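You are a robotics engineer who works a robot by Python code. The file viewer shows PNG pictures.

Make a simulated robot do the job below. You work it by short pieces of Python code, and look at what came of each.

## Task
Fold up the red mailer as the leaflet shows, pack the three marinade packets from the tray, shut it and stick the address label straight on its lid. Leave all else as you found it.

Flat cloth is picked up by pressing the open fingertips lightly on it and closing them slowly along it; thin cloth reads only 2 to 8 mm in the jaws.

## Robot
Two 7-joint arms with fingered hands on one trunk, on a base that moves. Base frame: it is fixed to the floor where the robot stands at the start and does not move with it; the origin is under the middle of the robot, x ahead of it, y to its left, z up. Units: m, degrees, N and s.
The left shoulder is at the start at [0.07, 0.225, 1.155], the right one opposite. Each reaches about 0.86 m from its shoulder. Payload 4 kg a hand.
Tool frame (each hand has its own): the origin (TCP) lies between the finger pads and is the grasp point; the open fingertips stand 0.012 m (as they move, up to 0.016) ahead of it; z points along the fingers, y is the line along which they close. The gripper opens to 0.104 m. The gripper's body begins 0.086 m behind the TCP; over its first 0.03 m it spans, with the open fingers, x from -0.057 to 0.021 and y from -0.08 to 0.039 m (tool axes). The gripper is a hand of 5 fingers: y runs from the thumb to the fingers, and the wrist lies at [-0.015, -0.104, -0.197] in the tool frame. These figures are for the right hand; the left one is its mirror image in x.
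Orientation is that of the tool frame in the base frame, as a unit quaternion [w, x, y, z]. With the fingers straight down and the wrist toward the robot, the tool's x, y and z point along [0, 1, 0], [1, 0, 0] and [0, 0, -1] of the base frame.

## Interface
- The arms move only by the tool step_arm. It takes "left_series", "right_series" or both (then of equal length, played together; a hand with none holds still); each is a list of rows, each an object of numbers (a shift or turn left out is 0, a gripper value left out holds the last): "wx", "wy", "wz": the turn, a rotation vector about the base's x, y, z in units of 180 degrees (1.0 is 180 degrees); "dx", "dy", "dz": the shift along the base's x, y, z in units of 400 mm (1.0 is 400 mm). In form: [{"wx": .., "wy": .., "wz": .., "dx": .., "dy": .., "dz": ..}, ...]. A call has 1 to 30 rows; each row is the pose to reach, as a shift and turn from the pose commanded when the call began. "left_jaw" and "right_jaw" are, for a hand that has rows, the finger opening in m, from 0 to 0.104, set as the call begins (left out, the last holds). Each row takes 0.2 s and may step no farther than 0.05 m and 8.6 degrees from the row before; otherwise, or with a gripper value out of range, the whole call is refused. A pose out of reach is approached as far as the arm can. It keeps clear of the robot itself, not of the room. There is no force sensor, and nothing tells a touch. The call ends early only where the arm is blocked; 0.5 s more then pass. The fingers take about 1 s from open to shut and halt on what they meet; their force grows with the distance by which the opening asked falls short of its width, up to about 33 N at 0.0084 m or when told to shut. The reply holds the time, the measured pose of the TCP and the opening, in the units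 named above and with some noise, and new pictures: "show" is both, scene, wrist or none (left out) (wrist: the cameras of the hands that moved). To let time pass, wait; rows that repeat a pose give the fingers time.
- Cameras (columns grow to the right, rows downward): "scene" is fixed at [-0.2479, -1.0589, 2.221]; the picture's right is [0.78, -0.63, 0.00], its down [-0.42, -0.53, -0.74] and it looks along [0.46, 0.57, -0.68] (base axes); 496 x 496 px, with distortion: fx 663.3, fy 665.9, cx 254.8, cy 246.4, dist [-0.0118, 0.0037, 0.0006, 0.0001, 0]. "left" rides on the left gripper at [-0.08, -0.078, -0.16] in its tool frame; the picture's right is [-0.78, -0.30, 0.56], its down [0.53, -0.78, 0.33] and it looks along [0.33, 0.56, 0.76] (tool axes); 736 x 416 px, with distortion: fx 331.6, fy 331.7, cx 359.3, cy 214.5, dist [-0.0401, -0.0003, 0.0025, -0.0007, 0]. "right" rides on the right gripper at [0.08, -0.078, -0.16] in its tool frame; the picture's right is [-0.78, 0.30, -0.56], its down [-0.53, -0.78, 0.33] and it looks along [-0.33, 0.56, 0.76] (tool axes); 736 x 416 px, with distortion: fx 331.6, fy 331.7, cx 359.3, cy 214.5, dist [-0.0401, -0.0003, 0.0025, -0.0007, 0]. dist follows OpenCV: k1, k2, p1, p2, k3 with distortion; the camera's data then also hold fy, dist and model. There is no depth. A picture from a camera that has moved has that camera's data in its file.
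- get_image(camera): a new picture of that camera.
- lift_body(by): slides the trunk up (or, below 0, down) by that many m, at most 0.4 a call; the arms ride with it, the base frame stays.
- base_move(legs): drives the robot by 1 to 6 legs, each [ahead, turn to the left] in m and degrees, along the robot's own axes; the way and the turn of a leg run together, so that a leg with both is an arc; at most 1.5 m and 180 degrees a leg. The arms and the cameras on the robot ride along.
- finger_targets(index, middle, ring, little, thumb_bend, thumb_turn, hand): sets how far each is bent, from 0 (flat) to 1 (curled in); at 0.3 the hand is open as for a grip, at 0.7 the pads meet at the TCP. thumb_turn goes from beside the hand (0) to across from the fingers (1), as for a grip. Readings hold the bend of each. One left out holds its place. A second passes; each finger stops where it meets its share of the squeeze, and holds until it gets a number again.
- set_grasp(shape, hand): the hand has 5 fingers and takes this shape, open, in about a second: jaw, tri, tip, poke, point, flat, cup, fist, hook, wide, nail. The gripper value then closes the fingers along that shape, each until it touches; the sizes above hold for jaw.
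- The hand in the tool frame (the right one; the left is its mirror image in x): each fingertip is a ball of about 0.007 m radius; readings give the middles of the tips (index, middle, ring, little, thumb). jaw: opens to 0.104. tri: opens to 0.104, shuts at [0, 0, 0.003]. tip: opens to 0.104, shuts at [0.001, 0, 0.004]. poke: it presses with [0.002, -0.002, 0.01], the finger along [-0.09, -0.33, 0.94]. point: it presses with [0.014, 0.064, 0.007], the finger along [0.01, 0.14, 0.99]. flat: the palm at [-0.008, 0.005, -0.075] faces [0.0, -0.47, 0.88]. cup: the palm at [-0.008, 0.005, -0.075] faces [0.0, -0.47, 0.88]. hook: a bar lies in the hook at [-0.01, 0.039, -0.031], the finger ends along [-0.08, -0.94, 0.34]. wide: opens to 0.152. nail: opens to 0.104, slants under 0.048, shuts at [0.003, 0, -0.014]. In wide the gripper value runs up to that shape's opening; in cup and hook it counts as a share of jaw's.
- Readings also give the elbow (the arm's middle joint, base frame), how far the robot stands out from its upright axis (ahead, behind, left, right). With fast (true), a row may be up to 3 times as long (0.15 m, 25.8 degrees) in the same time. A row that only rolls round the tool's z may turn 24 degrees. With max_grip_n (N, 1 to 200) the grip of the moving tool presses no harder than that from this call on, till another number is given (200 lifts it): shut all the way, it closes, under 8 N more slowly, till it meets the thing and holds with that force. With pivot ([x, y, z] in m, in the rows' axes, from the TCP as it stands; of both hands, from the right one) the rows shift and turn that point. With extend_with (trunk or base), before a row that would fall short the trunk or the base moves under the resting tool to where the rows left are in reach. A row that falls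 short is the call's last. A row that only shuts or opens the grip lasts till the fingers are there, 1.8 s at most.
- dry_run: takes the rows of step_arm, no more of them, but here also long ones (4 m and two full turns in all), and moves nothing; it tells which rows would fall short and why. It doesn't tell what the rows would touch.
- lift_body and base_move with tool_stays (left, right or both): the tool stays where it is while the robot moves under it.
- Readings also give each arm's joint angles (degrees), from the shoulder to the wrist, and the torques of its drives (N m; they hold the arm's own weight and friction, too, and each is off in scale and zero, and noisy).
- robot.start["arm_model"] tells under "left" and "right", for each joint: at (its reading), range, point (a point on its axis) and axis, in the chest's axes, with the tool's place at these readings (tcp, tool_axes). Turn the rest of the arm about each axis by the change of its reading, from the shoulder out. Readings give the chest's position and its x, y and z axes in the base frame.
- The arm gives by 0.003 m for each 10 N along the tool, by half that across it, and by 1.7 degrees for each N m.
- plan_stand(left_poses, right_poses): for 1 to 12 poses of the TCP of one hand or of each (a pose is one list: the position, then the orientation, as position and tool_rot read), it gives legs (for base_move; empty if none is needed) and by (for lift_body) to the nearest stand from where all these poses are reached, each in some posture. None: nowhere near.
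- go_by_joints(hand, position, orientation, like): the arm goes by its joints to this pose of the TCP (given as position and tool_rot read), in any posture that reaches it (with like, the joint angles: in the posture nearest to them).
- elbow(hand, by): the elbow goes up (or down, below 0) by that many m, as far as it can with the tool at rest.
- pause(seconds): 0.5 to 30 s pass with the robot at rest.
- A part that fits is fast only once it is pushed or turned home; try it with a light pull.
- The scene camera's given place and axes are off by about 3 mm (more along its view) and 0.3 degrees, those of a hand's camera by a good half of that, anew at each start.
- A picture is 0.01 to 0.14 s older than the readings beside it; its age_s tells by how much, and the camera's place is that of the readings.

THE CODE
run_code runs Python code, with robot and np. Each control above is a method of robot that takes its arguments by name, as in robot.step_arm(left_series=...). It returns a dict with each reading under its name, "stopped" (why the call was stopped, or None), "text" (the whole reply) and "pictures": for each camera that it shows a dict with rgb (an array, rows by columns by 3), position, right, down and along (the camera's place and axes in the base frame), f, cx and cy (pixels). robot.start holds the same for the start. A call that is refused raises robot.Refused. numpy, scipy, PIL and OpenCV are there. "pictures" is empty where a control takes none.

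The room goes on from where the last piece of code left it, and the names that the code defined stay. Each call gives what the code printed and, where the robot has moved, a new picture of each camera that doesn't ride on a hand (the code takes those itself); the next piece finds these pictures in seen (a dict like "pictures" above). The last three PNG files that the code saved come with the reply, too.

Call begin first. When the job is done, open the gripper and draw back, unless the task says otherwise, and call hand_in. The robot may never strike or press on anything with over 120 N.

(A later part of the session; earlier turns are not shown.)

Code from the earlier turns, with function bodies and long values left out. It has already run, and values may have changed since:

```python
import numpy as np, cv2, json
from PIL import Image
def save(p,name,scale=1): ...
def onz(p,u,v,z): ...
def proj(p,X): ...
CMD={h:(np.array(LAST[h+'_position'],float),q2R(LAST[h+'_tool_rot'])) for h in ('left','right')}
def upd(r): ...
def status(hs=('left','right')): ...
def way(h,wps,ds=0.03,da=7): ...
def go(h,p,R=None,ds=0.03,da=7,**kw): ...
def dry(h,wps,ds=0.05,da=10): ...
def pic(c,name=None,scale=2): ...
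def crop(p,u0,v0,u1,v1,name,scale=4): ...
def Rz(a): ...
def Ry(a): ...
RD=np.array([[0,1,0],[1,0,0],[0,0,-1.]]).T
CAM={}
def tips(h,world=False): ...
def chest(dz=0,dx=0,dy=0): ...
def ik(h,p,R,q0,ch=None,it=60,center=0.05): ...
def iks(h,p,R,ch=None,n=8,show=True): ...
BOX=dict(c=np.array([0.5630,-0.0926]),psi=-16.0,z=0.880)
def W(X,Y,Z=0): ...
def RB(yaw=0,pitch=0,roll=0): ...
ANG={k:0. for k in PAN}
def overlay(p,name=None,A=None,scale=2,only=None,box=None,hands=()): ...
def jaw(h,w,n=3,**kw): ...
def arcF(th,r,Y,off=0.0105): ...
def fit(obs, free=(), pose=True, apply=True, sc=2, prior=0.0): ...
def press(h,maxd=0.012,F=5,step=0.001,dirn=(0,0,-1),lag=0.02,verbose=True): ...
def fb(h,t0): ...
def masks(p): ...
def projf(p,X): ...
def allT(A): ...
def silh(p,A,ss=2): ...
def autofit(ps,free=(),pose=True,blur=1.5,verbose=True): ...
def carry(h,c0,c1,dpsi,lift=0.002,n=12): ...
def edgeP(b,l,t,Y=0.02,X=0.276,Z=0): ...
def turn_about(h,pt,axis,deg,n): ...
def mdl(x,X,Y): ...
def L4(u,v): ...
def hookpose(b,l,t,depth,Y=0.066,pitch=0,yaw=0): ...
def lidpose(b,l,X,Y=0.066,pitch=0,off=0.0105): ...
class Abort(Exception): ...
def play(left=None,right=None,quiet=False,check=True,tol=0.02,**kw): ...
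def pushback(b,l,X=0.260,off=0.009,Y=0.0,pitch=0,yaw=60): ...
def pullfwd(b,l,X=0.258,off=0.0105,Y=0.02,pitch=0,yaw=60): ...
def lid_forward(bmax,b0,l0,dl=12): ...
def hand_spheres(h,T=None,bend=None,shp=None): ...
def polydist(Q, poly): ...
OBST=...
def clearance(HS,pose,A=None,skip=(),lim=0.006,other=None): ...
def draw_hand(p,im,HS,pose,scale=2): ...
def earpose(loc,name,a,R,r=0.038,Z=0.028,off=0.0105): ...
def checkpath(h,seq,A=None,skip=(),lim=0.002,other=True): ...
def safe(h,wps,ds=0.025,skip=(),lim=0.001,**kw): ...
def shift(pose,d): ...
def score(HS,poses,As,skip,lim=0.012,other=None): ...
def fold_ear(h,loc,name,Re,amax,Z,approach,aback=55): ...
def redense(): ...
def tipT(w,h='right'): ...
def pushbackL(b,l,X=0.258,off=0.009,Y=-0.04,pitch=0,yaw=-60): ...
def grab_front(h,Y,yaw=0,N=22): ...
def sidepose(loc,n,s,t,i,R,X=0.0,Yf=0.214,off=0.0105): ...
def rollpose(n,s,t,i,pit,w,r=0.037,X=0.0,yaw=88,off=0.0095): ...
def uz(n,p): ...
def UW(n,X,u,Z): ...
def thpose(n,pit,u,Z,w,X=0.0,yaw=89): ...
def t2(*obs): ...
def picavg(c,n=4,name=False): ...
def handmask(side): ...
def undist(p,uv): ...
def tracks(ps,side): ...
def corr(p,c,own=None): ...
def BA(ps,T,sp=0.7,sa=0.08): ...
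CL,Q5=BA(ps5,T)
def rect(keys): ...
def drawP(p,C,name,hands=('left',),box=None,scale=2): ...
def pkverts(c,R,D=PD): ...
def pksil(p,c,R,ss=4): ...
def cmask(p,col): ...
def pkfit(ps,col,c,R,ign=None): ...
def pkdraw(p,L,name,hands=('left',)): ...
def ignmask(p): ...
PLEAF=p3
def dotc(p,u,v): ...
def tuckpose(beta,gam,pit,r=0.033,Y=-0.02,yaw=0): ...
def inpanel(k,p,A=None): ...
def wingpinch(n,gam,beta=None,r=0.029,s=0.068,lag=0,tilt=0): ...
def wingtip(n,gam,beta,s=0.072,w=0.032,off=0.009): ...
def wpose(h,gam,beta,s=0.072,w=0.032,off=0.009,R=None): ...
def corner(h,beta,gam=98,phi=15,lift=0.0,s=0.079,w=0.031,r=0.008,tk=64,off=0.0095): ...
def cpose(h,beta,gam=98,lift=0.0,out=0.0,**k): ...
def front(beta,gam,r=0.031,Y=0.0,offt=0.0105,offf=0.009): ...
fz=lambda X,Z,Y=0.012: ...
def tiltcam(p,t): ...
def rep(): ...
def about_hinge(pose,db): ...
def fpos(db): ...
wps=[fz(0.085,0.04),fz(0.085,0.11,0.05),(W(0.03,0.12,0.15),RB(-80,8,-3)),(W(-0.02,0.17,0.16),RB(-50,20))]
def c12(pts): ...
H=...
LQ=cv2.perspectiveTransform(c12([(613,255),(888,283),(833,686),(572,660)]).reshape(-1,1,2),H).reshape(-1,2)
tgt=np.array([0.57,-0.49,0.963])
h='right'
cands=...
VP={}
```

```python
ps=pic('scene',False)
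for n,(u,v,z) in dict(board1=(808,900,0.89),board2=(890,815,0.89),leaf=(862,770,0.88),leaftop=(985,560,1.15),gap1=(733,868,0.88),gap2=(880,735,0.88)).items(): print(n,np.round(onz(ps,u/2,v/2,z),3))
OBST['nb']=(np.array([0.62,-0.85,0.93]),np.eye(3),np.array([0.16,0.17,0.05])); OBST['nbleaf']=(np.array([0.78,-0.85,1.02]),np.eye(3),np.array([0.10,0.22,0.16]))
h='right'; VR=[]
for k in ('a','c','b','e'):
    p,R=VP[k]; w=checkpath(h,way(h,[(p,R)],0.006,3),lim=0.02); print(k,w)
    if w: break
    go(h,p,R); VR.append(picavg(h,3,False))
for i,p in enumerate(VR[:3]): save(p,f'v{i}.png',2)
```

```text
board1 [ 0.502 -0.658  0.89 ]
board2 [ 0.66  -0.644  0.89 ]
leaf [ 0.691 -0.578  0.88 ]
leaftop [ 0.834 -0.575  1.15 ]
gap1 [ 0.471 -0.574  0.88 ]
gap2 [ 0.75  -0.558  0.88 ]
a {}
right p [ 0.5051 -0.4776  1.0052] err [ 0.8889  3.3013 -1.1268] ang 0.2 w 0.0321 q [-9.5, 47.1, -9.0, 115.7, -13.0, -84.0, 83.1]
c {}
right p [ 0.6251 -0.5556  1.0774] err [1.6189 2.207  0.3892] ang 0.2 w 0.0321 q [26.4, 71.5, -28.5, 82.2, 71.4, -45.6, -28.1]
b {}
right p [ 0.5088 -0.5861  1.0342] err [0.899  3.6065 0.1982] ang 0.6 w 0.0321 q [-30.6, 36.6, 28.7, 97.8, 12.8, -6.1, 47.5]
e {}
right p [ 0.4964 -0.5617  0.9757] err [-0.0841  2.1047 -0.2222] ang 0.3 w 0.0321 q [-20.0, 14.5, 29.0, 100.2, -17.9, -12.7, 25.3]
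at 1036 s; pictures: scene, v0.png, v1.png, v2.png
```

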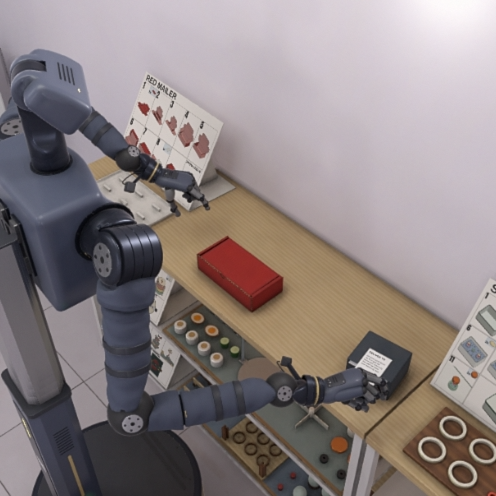

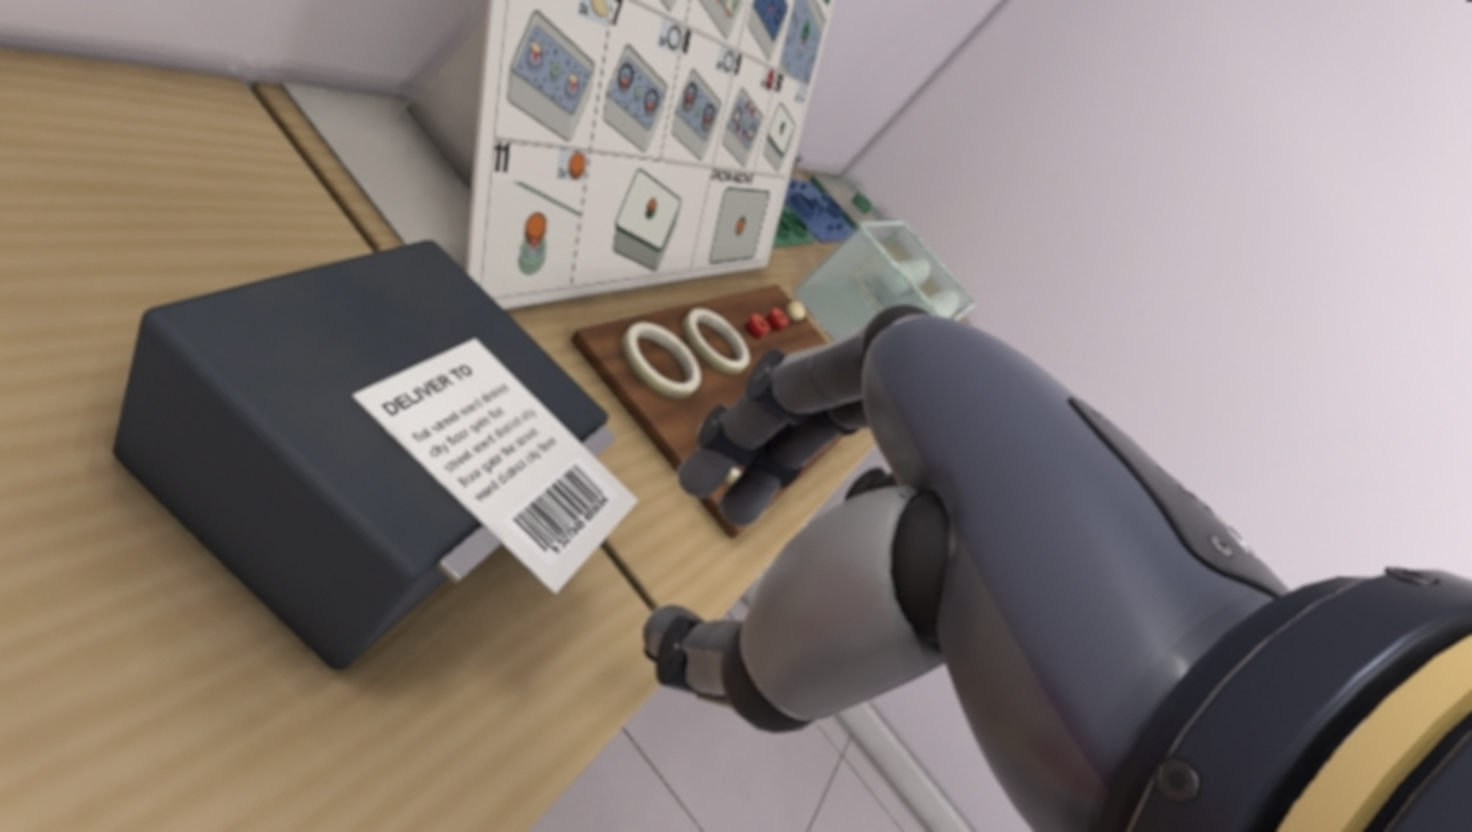

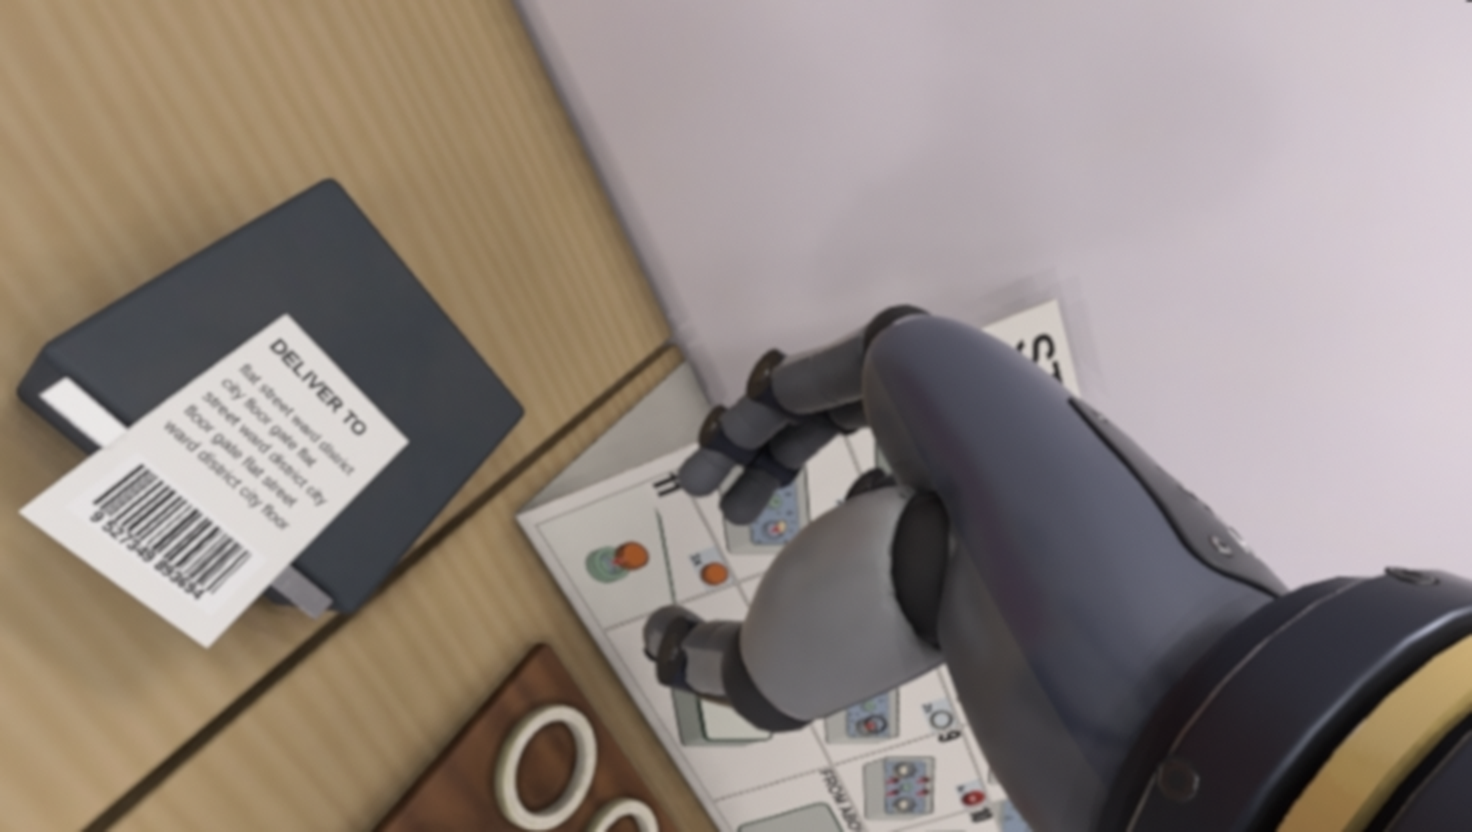

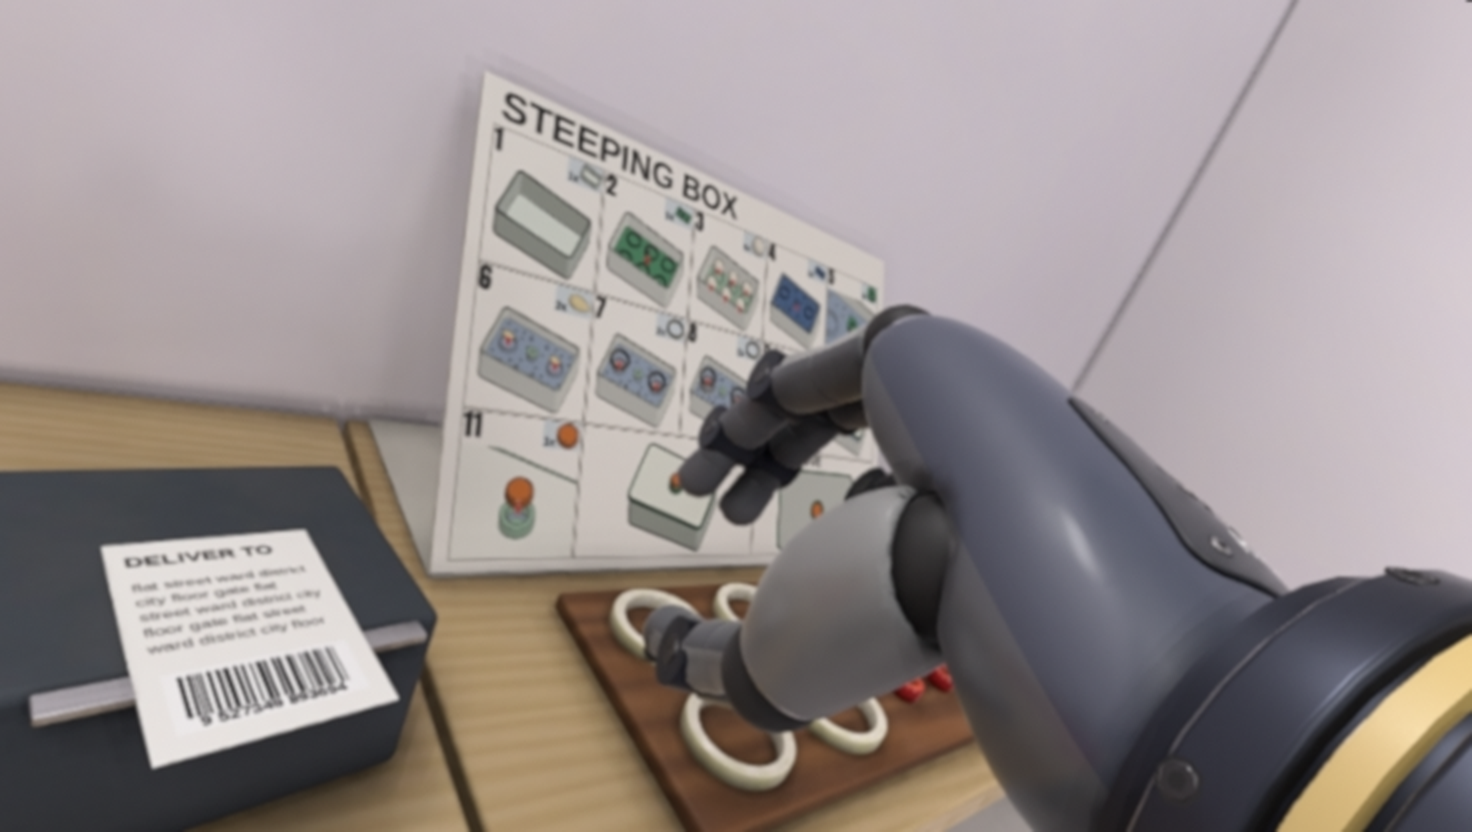

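```python
OBST['nb']=(np.array([0.58,-0.82,0.90]),np.eye(3),np.array([0.09,0.18,0.03])); OBST['nbleaf']=(np.array([0.78,-0.80,1.02]),np.eye(3),np.array([0.095,0.23,0.16]))
save(VR[3],'v3.png',2)
T=tracks(VR,'right'); CR,VQ=BA(VR,T)
obs={'BL':[(353,394),(288,313),(101,546)],'BR':[(476,338),(409,441),(305,530)],'FR':[(637,501),(208,648),(399,699)],'FL':[(556,593),(19,512),(153,769)],
     'barL':[(457,580),(39,397),(32,722)],'barLb':[(440,564),(66,377),(30,696)],'barR':[(613,438),(314,616),(426,636)]}
LB={}
for k,o in obs.items():
    LB[k]=t2(*[(VQ[i],u,v) for i,(u,v) in enumerate(o)])[0]; print(k,t2(*[(VQ[i],u,v) for i,(u,v) in enumerate(o)]),t2(*[(VR[i],u,v) for i,(u,v) in enumerate(o)]))
```

```text
tracks 263 mount [-0.6  -0.74 -0.6  -0.18  0.03 -0.12] sd [0.97 0.9  1.41 0.11 0.11 0.13] rms 0.62
[[-0.04  0.25  0.02 -0.04  0.03  0.05]
 [ 0.23 -0.86 -0.92 -0.04 -0.06 -0.07]
 [-0.59  0.1   0.61  0.03 -0.01  0.08]
 [ 0.4   0.51  0.29  0.01  0.02 -0.05]]
BL (array([ 0.612 , -0.4448,  0.9574]), array([0.1, 0.1, 0.1])) (array([ 0.6118, -0.4451,  0.9582]), array([0.3, 1.2, 1. ]))
BR (array([ 0.6264, -0.5028,  0.9577]), array([0.3, 0.1, 0.2])) (array([ 0.6262, -0.5029,  0.9584]), array([0.5, 1.4, 1. ]))
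FR (array([ 0.5397, -0.525 ,  0.9568]), array([0.1, 0.1, 0.1])) (array([ 0.5397, -0.5251,  0.9573]), array([0.2, 0.8, 0.7]))
FL (array([ 0.5248, -0.4672,  0.9569]), array([0.3, 0.1, 0.4])) (array([ 0.5248, -0.4674,  0.9575]), array([0.3, 1. , 0.7]))
barL (array([ 0.5434, -0.442 ,  0.9551]), array([0.4, 0.7, 0.5])) (array([ 0.5433, -0.4423,  0.9557]), array([0.1, 0.6, 0.6]))
barLb (array([ 0.5504, -0.4399,  0.9561]), array([0.4, 0.4, 0.4])) (array([ 0.5503, -0.4402,  0.9567]), array([0.6, 0.9, 1. ]))
barR (array([ 0.5683, -0.5375,  0.9553]), array([0.5, 0.7, 0.7])) (array([ 0.5683, -0.5375,  0.9558]), array([0.3, 1.5, 1.4]))
at 1036 s; pictures: v3.png
```

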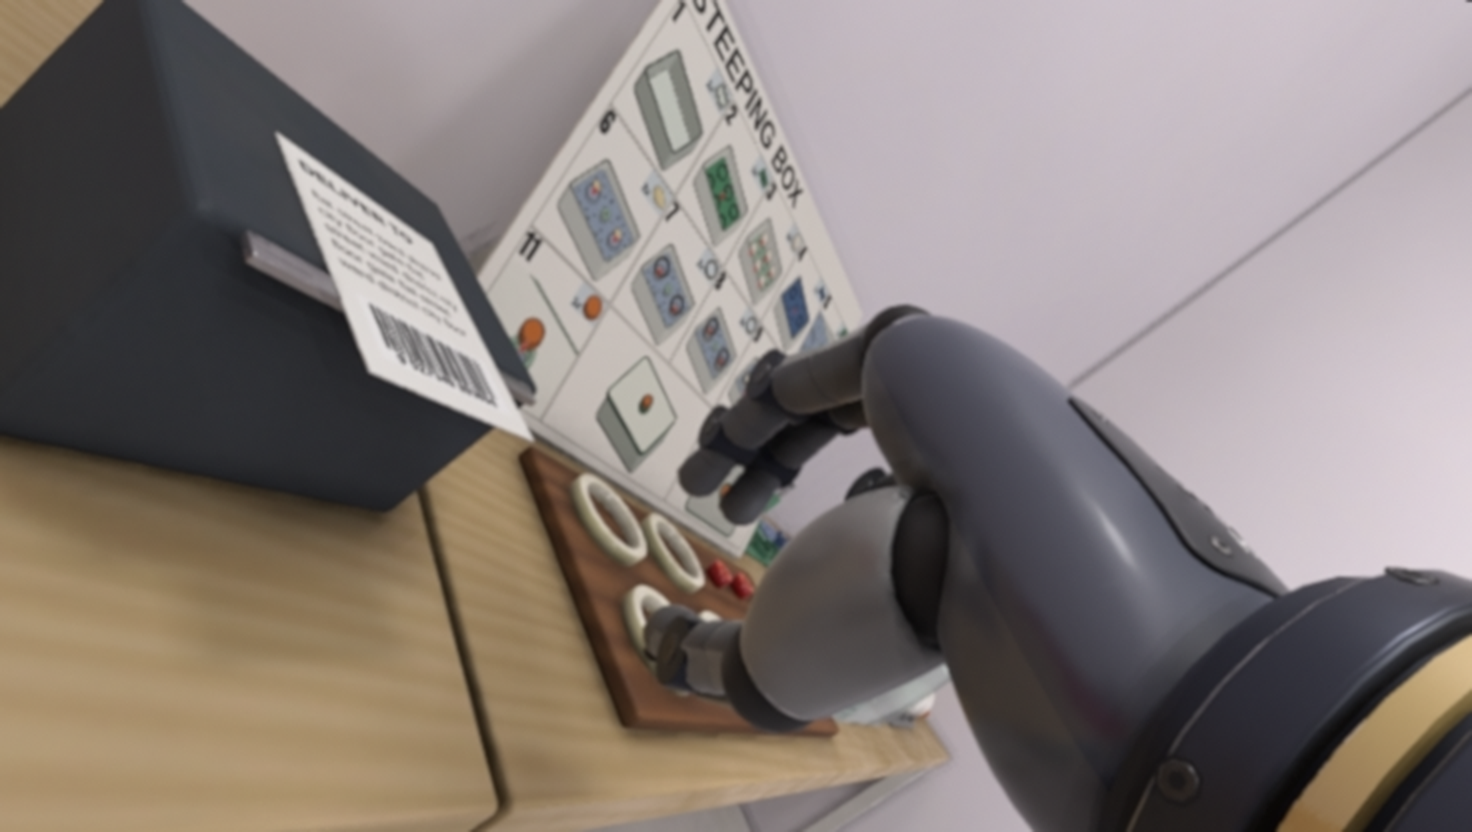

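```python
LF=(LB['FL']+LB['FR'])/2; LK=(LB['BL']+LB['BR'])/2; la=(LK-LF); la[2]=0; la/=np.linalg.norm(la); lyaw=np.degrees(np.arctan2(la[1],la[0])); print(LF,lyaw)
pc=LF+la*(0.0316+0.06); OBST['printer']=(np.array([pc[0],pc[1],0.918]),Rz(lyaw),np.array([0.06,0.061,0.0385]))
bc=LF+la*0.028; OBST['bar']=(np.array([bc[0],bc[1],0.954]),Rz(lyaw),np.array([0.004,0.05,0.002]))
Rg=Rz(lyaw)@Ry(-90)@RD
pg=LF+la*0.008
c0,C0=chest(); print(c0)
for dz in (0,-0.1,-0.2,-0.28):
    print('dz',dz)
    for nm,(p,R) in dict(pick=(pg,Rg),pre=(pg-0.05*la,Rg),up=(pg-0.03*la+[0,0,0.06],Rg),place=(W(-0.036,-0.02,0.085),RB(0,72)),hover=(W(-0.036,-0.02,0.11),RB(0,85))).items():
        o=iks('right',p,R,(c0+[0,0,dz],C0),n=4,show=False); print('  ',nm,[(np.round(r[0]).astype(int).tolist(),int(r[4])) for r in o[:2]])
for w in (0.024,):
    print(clearance(hand_spheres('right'),(pg,Rg),lim=0.04))
```

```text
[ 0.5323 -0.4961  0.9568] 14.384565315317138
[0.0616 0.0004 1.385 ]
dz 0
   pick []
   pre []
   up [([-1, 30, 16, 41, -4, 88, 42], 26), ([4, 48, -39, 41, 47, 95, 25], 19)]
   place [([2, 16, -62, 81, 67, 68, -56], 38), ([-14, 0, -31, 81, 30, 50, -37], 23)]
   hover [([3, 12, -59, 73, 53, 76, -47], 35), ([-9, 1, -34, 73, 25, 65, -32], 23)]
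dz -0.1
   pick [([-4, 31, 17, 54, -3, 78, 43], 37), ([0, 24, 31, 54, -20, 79, 51], 35)]
   pre [([-11, 30, 22, 58, -3, 80, 45], 35), ([-7, 23, 35, 58, -20, 82, 54], 33)]
   up [([-15, 31, 25, 72, -3, 68, 48], 47), ([-8, 21, 39, 72, -24, 71, 61], 44)]
   place [([2, 22, -62, 104, 78, 63, -74], 40), ([2, 22, -62, 104, -102, -63, 106], 40)]
   hover [([3, 20, -61, 97, 63, 68, -64], 42), ([-16, 2, -33, 97, 28, 48, -42], 25)]
dz -0.2
   pick [([-13, 33, 24, 79, -2, 60, 49], 52), ([-6, 21, 38, 79, -26, 63, 64], 44)]
   pre [([-20, 30, 32, 82, -4, 63, 53], 45), ([-11, 20, 44, 82, -26, 67, 68], 42)]
   up [([-21, 33, 34, 91, -3, 53, 56], 45), ([-10, 21, 45, 91, -29, 57, 75], 44)]
   place [([6, 23, -62, 121, 92, 61, -95], 22), ([-13, 9, -42, 121, 78, 37, -92], 22)]
   hover [([7, 23, -62, 116, 76, 62, -82], 27), ([7, 23, -62, 116, -105, -62, 98], 27)]
dz -0.28
   pick [([-18, 37, 30, 92, 0, 48, 53], 48), ([-7, 23, 41, 92, -30, 52, 75], 46)]
   pre [([-12, 21, 48, 95, -30, 57, 79], 43), ([-24, 32, 39, 95, -5, 52, 60], 42)]
   up [([-23, 37, 40, 102, -2, 42, 62], 42), ([-10, 26, 47, 102, -32, 47, 85], 42)]
   place [([14, 22, -63, 133, 106, 66, -112], 11), ([-24, -16, -31, 133, -77, -9, 46], 6)]
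   hover [([13, 22, -62, 128, 89, 61, -100], 16), ([-7, 7, -43, 128, 74, 34, -94], 16)]
{('thumb_d', 'table'): 39.1, ('thumb_m', 'table'): 28.3, ('thumb_p', 'table'): 25.8, ('thumb_d', 'printer'): 10.4, ('thumb_m', 'printer'): 36.4, ('index_d', 'printer'): 21.7, ('index_m', 'printer'): 39.3, ('middle_d', 'printer'): 22.2, ('thumb_d', 'bar'): 13.3, ('thumb_m', 'bar'): 36.9, ('index_d', 'bar'): 18.1, ('index_m', 'bar'): 34.1, ('middle_m', 'bar'): 35.8, ('middle_d', 'bar'): 18.6}
at 1036 s; pictures: none, as the robot has not moved
```

```python
safe('left',[(W(-0.01,0.19,0.14),RB(-70,20))])
safe('right',[(np.array([0.47,-0.53,0.99]),CMD['right'][1])])
r=upd(robot.lift_body(by=-0.13,tool_stays='both')); print(r['stopped']); status()
h='right'; jaw(h,0.026,max_grip_n=200); print(np.round(tips(h),4).tolist())
pre=(pg-0.045*la,Rg)
print(checkpath(h,way(h,[(pre[0]+[0,0,0.02],Rg),pre],0.006,3),lim=0.025)); print(dry(h,[(pre[0]+[0,0,0.02],Rg),pre,(pg,Rg)])[:200])
```

```text
left p [0.5298 0.1816 1.0229] err [ 0.1105 -1.0972  0.4   ] ang 0.3 w 0.0738 q [73.8, 64.9, -109.3, 105.0, -31.4, 17.3, 93.1]
right p [ 0.4689 -0.5282  0.9888] err [-1.1  1.8 -1.2] ang 0.3 w 0.0321 q [-25.4, 9.6, 29.2, 109.4, -18.9, -15.1, 24.2]
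None
left p [0.5302 0.182  1.0225] err [ 0.5105 -0.6972  0.    ] ang 0.3 w 0.0738 q [103.2, 70.8, -120.9, 116.1, -45.7, 24.1, 121.7]
right p [ 0.47   -0.5285  0.9907] err [0.  1.5 0.7] ang 0.3 w 0.0321 q [-30.9, 24.4, 32.2, 129.1, -6.9, -38.4, 26.8]
[[0.0087, 0.0198, 0.0044], [-0.0093, 0.0204, 0.0039], [-0.0253, -0.0069, -0.0547], [-0.0371, -0.0078, -0.0621], [0.0002, -0.0209, 0.0024]]
{}
every row is in reach
right fingertips at the last pose, as now bent (base frame): [[0.542, -0.483, 0.977], [0.546, -0.5, 0.977], [0.493, -0.53, 0.95], [0.489, -0.543, 0.949], [0.543, -0.491, 0.936]]
at 1042 s; pictures: scene
```

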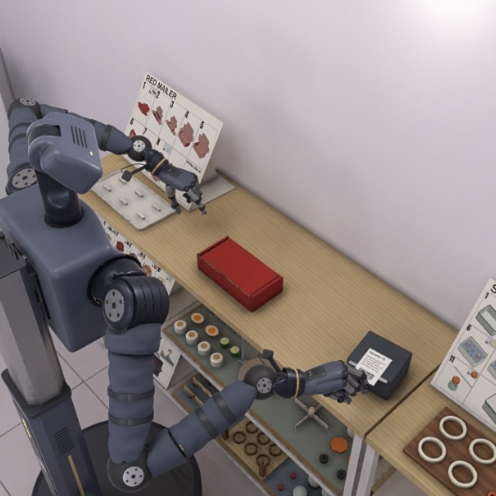

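```python
safe(h,[(pre[0]+[0,0,0.02],Rg),pre])
go(h,pg-0.018*la,Rg,ds=0.007)
pr=corr(picavg('right',3,False),CR)
def drawL(p,name,Q=None,hands=('right',),scale=2,box=None):
    im=cv2.resize(np.ascontiguousarray(p['rgb']).astype(np.uint8),None,fx=scale,fy=scale,interpolation=cv2.INTER_CUBIC)
    for q in ([np.array([LB[k] for k in('FL','FR','BR','BL')])] if Q is None else Q):
        uv=(proj(p,q)+0.5)*scale-0.5; cv2.polylines(im,[np.round(uv*16).astype(np.int32)],True,(0,255,0),1,cv2.LINE_AA,4)
    for hh in hands:
        for t in tips(hh,True):
            uv=(proj(p,t)[0]+0.5)*scale-0.5; d=(t-p['position'])@p['along']
            if d>0.02: cv2.circle(im,(int(uv[0]),int(uv[1])),int(0.007/d*p['f']*scale),(255,255,0),1,cv2.LINE_AA)
    if box: im=im[box[1]*scale:box[3]*scale,box[0]*scale:box[2]*scale]
    Image.fromarray(im).save(name)
drawL(pr,'r.png')
```

```text
right p [ 0.4963 -0.5027  0.9567] err [-0.1099  2.5919 -0.15  ] ang 0.5 w 0.0254 q [-16.4, 33.2, 19.9, 67.7, 3.6, 72.7, 42.8]
right p [ 0.5222 -0.4968  0.9569] err [-0.3635  1.7843  0.05  ] ang 0.5 w 0.0254 q [-12.0, 33.2, 17.6, 65.8, 2.7, 71.1, 42.2]
at 1046 s; pictures: scene, r.png
```

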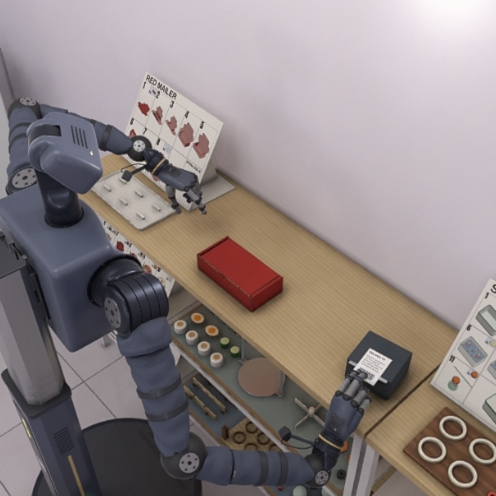

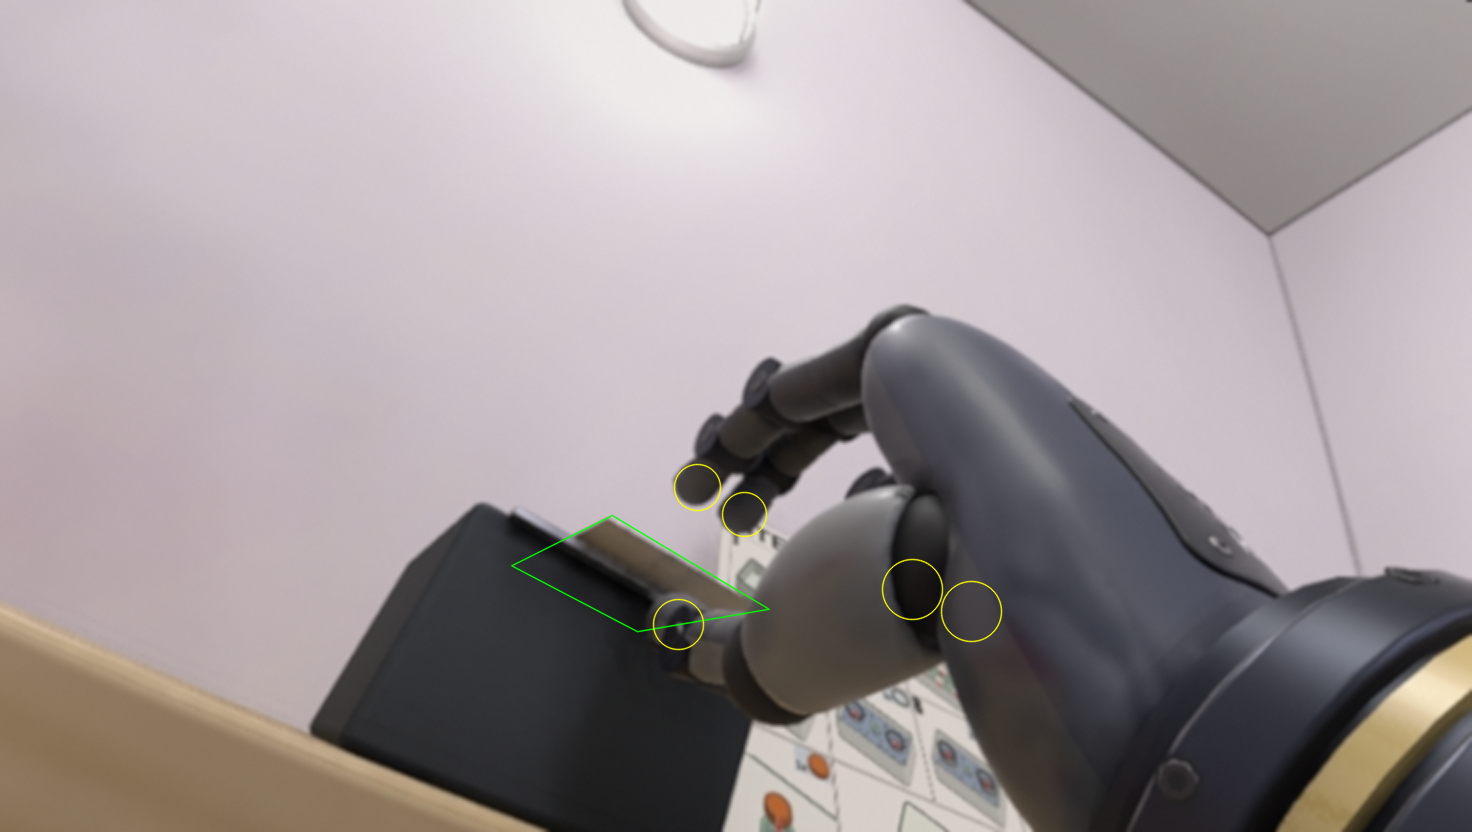

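```python
pg2=LF+la*0.0075+np.array([0,-0.0015,-0.0003])
go(h,pg2,Rg,ds=0.005)
jaw(h,0.010,n=3); pr=corr(picavg('right',2,False),CR); drawL(pr,'r0.png',scale=4,box=(220,200,440,350)); print(np.round(tips(h,True),4)[[0,1,4]])
jaw(h,0.0,n=6,max_grip_n=14)
status([h]); print(np.round(tips(h),4)[[0,1,4]])
pr=corr(picavg('right',3,False),CR); drawL(pr,'r.png',scale=4,box=(220,200,440,350))
crop(picavg('scene',3,False),320,310,430,420,'s.png',7)
```

```text
right p [ 0.5401 -0.4942  0.9583] err [0.5851 1.5368 1.75  ] ang 0.7 w 0.0254 q [-9.0, 33.2, 16.1, 64.2, 2.1, 70.3, 42.0]
[[ 0.5425 -0.4845  0.9703]
 [ 0.5476 -0.5012  0.9709]
 [ 0.5435 -0.4937  0.9438]]
right p [ 0.5399 -0.4943  0.9583] err [0.3851 1.4368 1.75  ] ang 0.6 w 0.0 q [-9.0, 33.2, 16.1, 64.2, 2.1, 70.3, 42.0]
[[ 0.0084  0.0056  0.0033]
 [-0.0092  0.0047  0.0032]
 [ 0.0002 -0.0044  0.0016]]
at 1051 s; pictures: scene, r0.png, r.png, s.png
```

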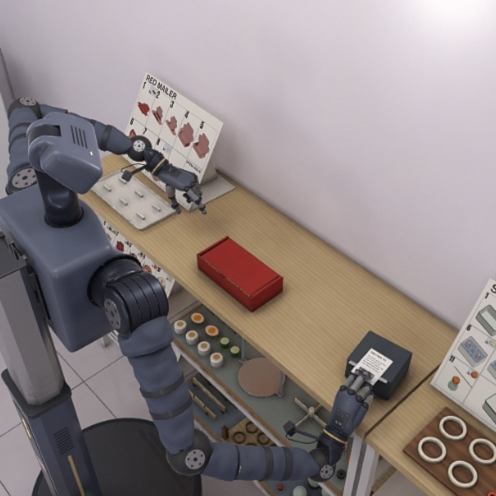

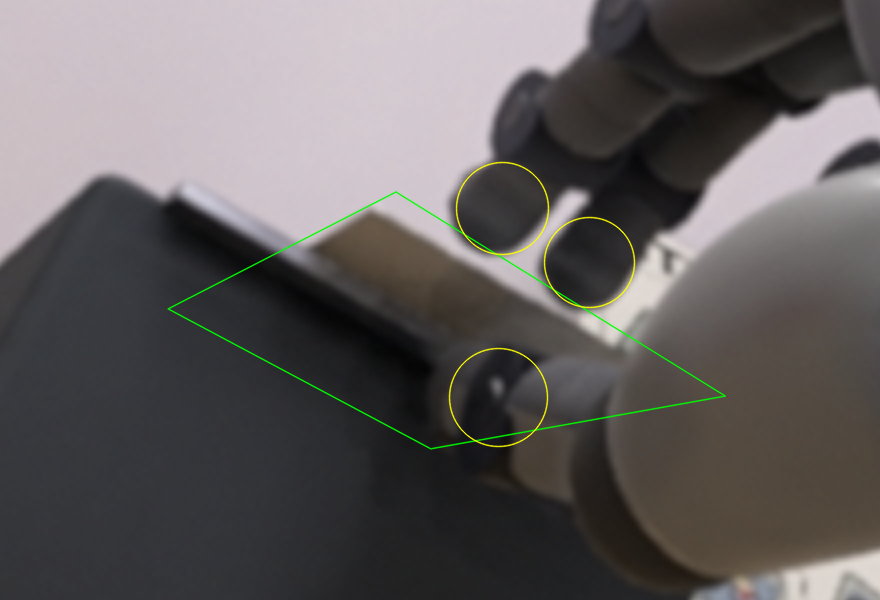

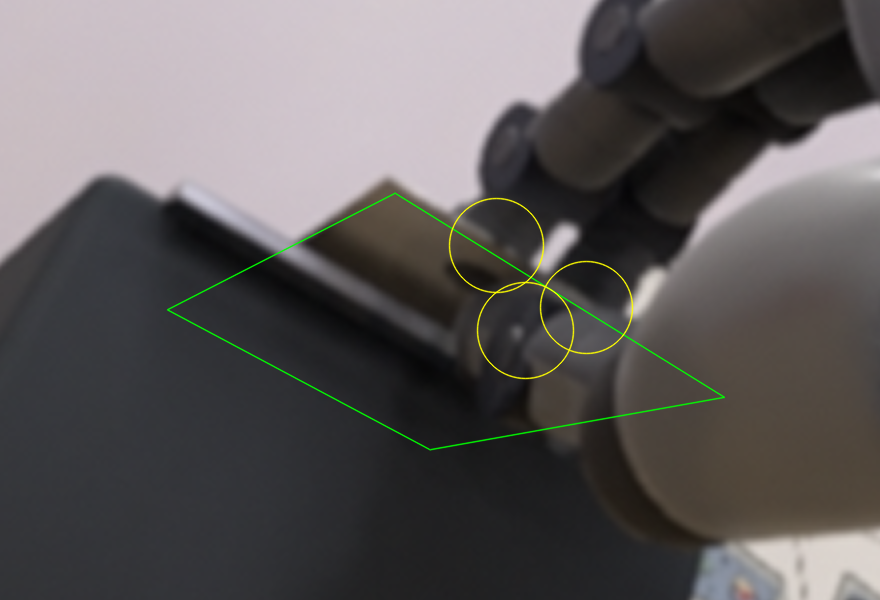

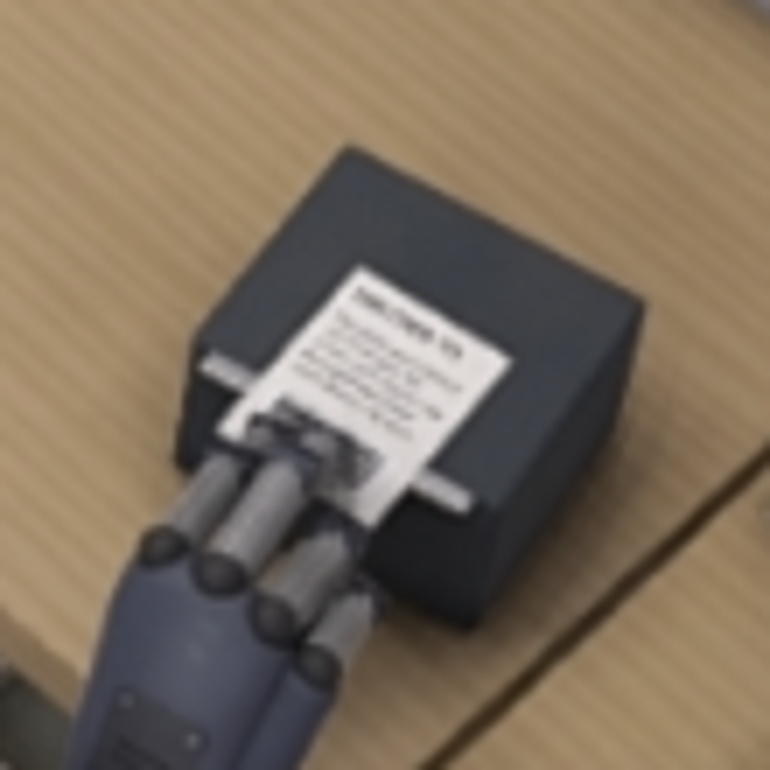

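```python
jaw(h,0.0,n=3,max_grip_n=8); print(np.round(tips(h),4)[[0,1,4]])
go(h,CMD[h][0]+[0,0,0.012]-0.002*la,Rg,ds=0.002)
print(np.round(tips(h),4)[[0,1,4]])
pr=corr(picavg('right',3,False),CR); drawL(pr,'r.png',scale=4,box=(220,200,440,350))
crop(picavg('scene',3,False),320,310,430,420,'s.png',7)
```

```text
[[ 0.0085  0.0062  0.0026]
 [-0.0092  0.0047  0.0032]
 [ 0.0002 -0.0044  0.0016]]
right p [ 0.5374 -0.4956  0.9696] err [-0.1776  0.6336  1.05  ] ang 0.7 w 0.0 q [-10.5, 33.7, 17.0, 67.0, 2.6, 68.4, 42.4]
[[ 0.0085  0.0062  0.0026]
 [-0.0088  0.005   0.0028]
 [ 0.     -0.0066  0.0017]]
at 1054 s; pictures: scene, r.png, s.png
```

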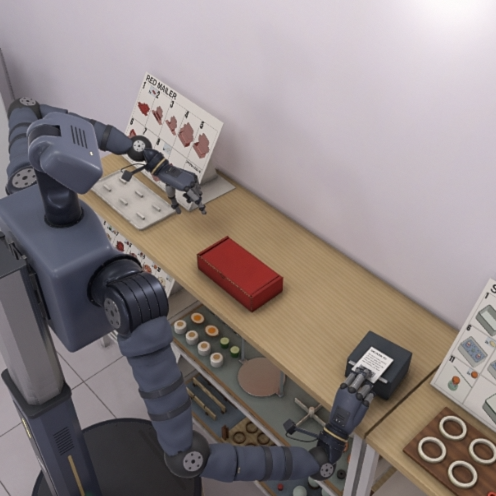

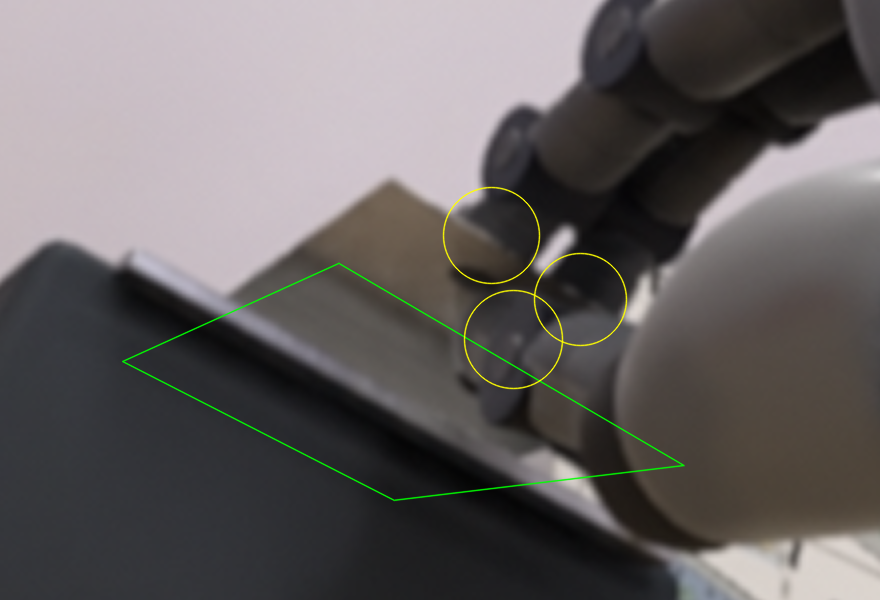

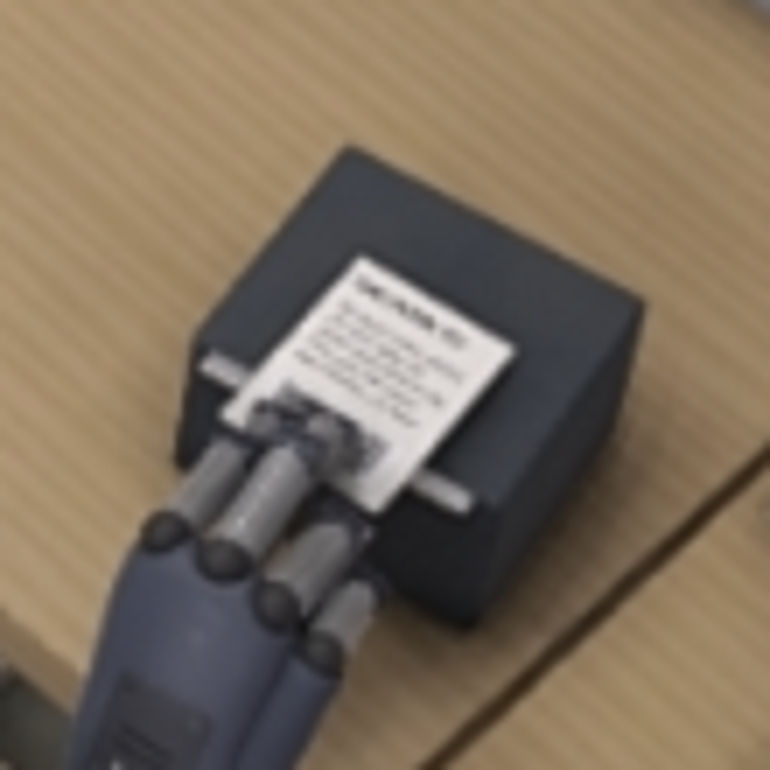

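```python
go(h,CMD[h][0]+[0,0,0.05]-0.01*la,Rg,ds=0.006)
print(np.round(tips(h),4)[[0,1,4]])
pr=corr(picavg('right',3,False),CR); drawL(pr,'r.png',Q=[],scale=4,box=(220,200,440,350))
crop(picavg('scene',3,False),320,300,430,410,'s.png',7)
hov=(W(-0.038,-0.02,0.125),RB(0,88))
mid_=(np.array([0.52,-0.28,1.03]),Rz(9)@Ry(-89)@RD)
print(checkpath(h,way(h,[mid_,hov],0.006,3),lim=0.03)); print(dry(h,[mid_,hov,(W(-0.036,-0.02,0.085),RB(0,72))])[:200])
```

```text
right p [ 0.5294 -0.4977  1.019 ] err [1.5089 1.0179 0.45  ] ang 0.6 w 0.0 q [-16.9, 35.7, 21.8, 78.8, 4.9, 60.9, 44.2]
[[ 0.0089  0.0066  0.004 ]
 [-0.0088  0.005   0.0028]
 [ 0.     -0.0066  0.0017]]
{}
every row is in reach
right fingertips at the last pose, as now bent (base frame): [[0.522, -0.017, 0.972], [0.523, -0.035, 0.971], [0.455, -0.055, 0.985], [0.45, -0.068, 0.984], [0.517, -0.027, 0.962
at 1056 s; pictures: scene, r.png, s.png
```

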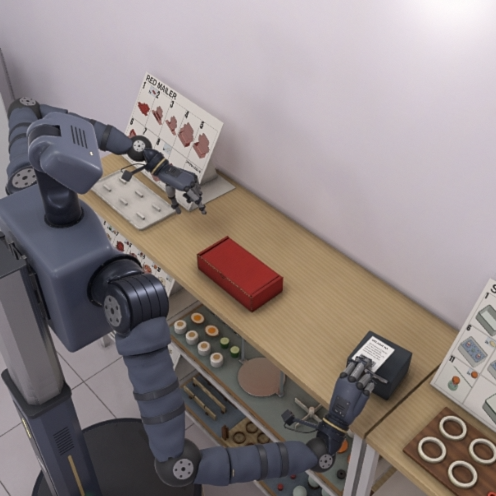

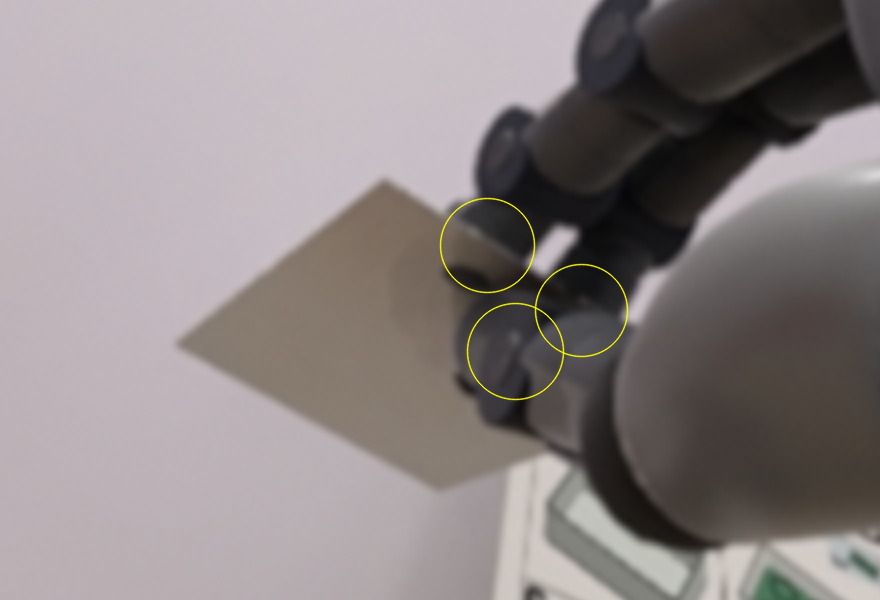

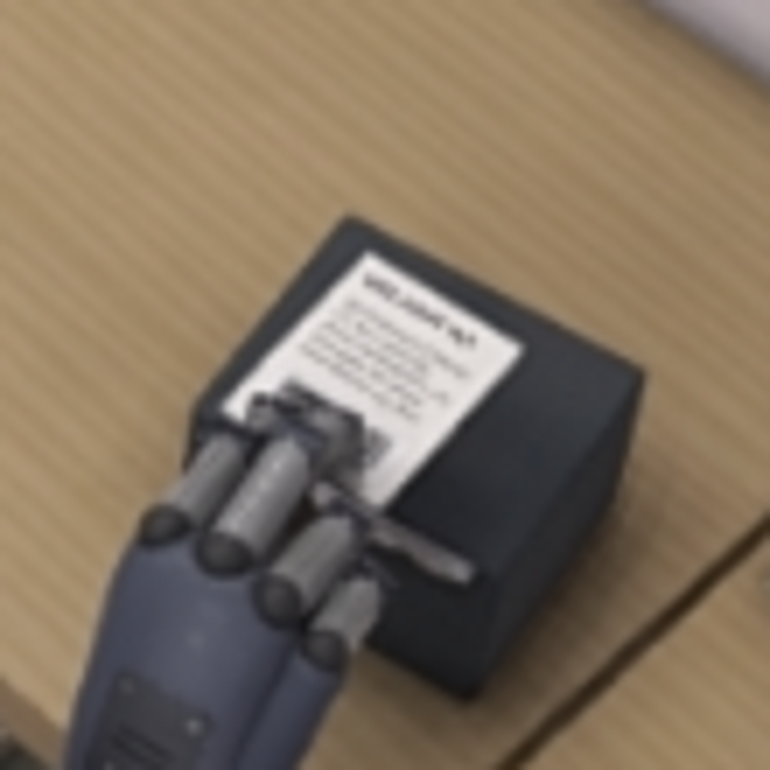

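```python
play(right=way(h,[mid_,hov],0.02,3))
print(np.round(tips(h),4)[[0,1,4]])
pr=corr(picavg('right',3,False),CR); pl=corr(picavg('left',3,False),CL)
overlay(pr,'or.png',only=['lid','F','SL','SR']); overlay(pl,'ol.png',only=['lid','F','SL','SR'])
```

```text
right p [ 0.5134 -0.0261  1.0079] err [-1.5308  2.5466  0.4   ] ang 0.5 w 0.0 q [-20.4, -5.3, -26.9, 104.3, 13.3, 41.6, -33.2]
[[ 0.0079  0.0062  0.0042]
 [-0.0088  0.005   0.0028]
 [ 0.     -0.0066  0.0017]]
at 1061 s; pictures: scene, or.png, ol.png
```

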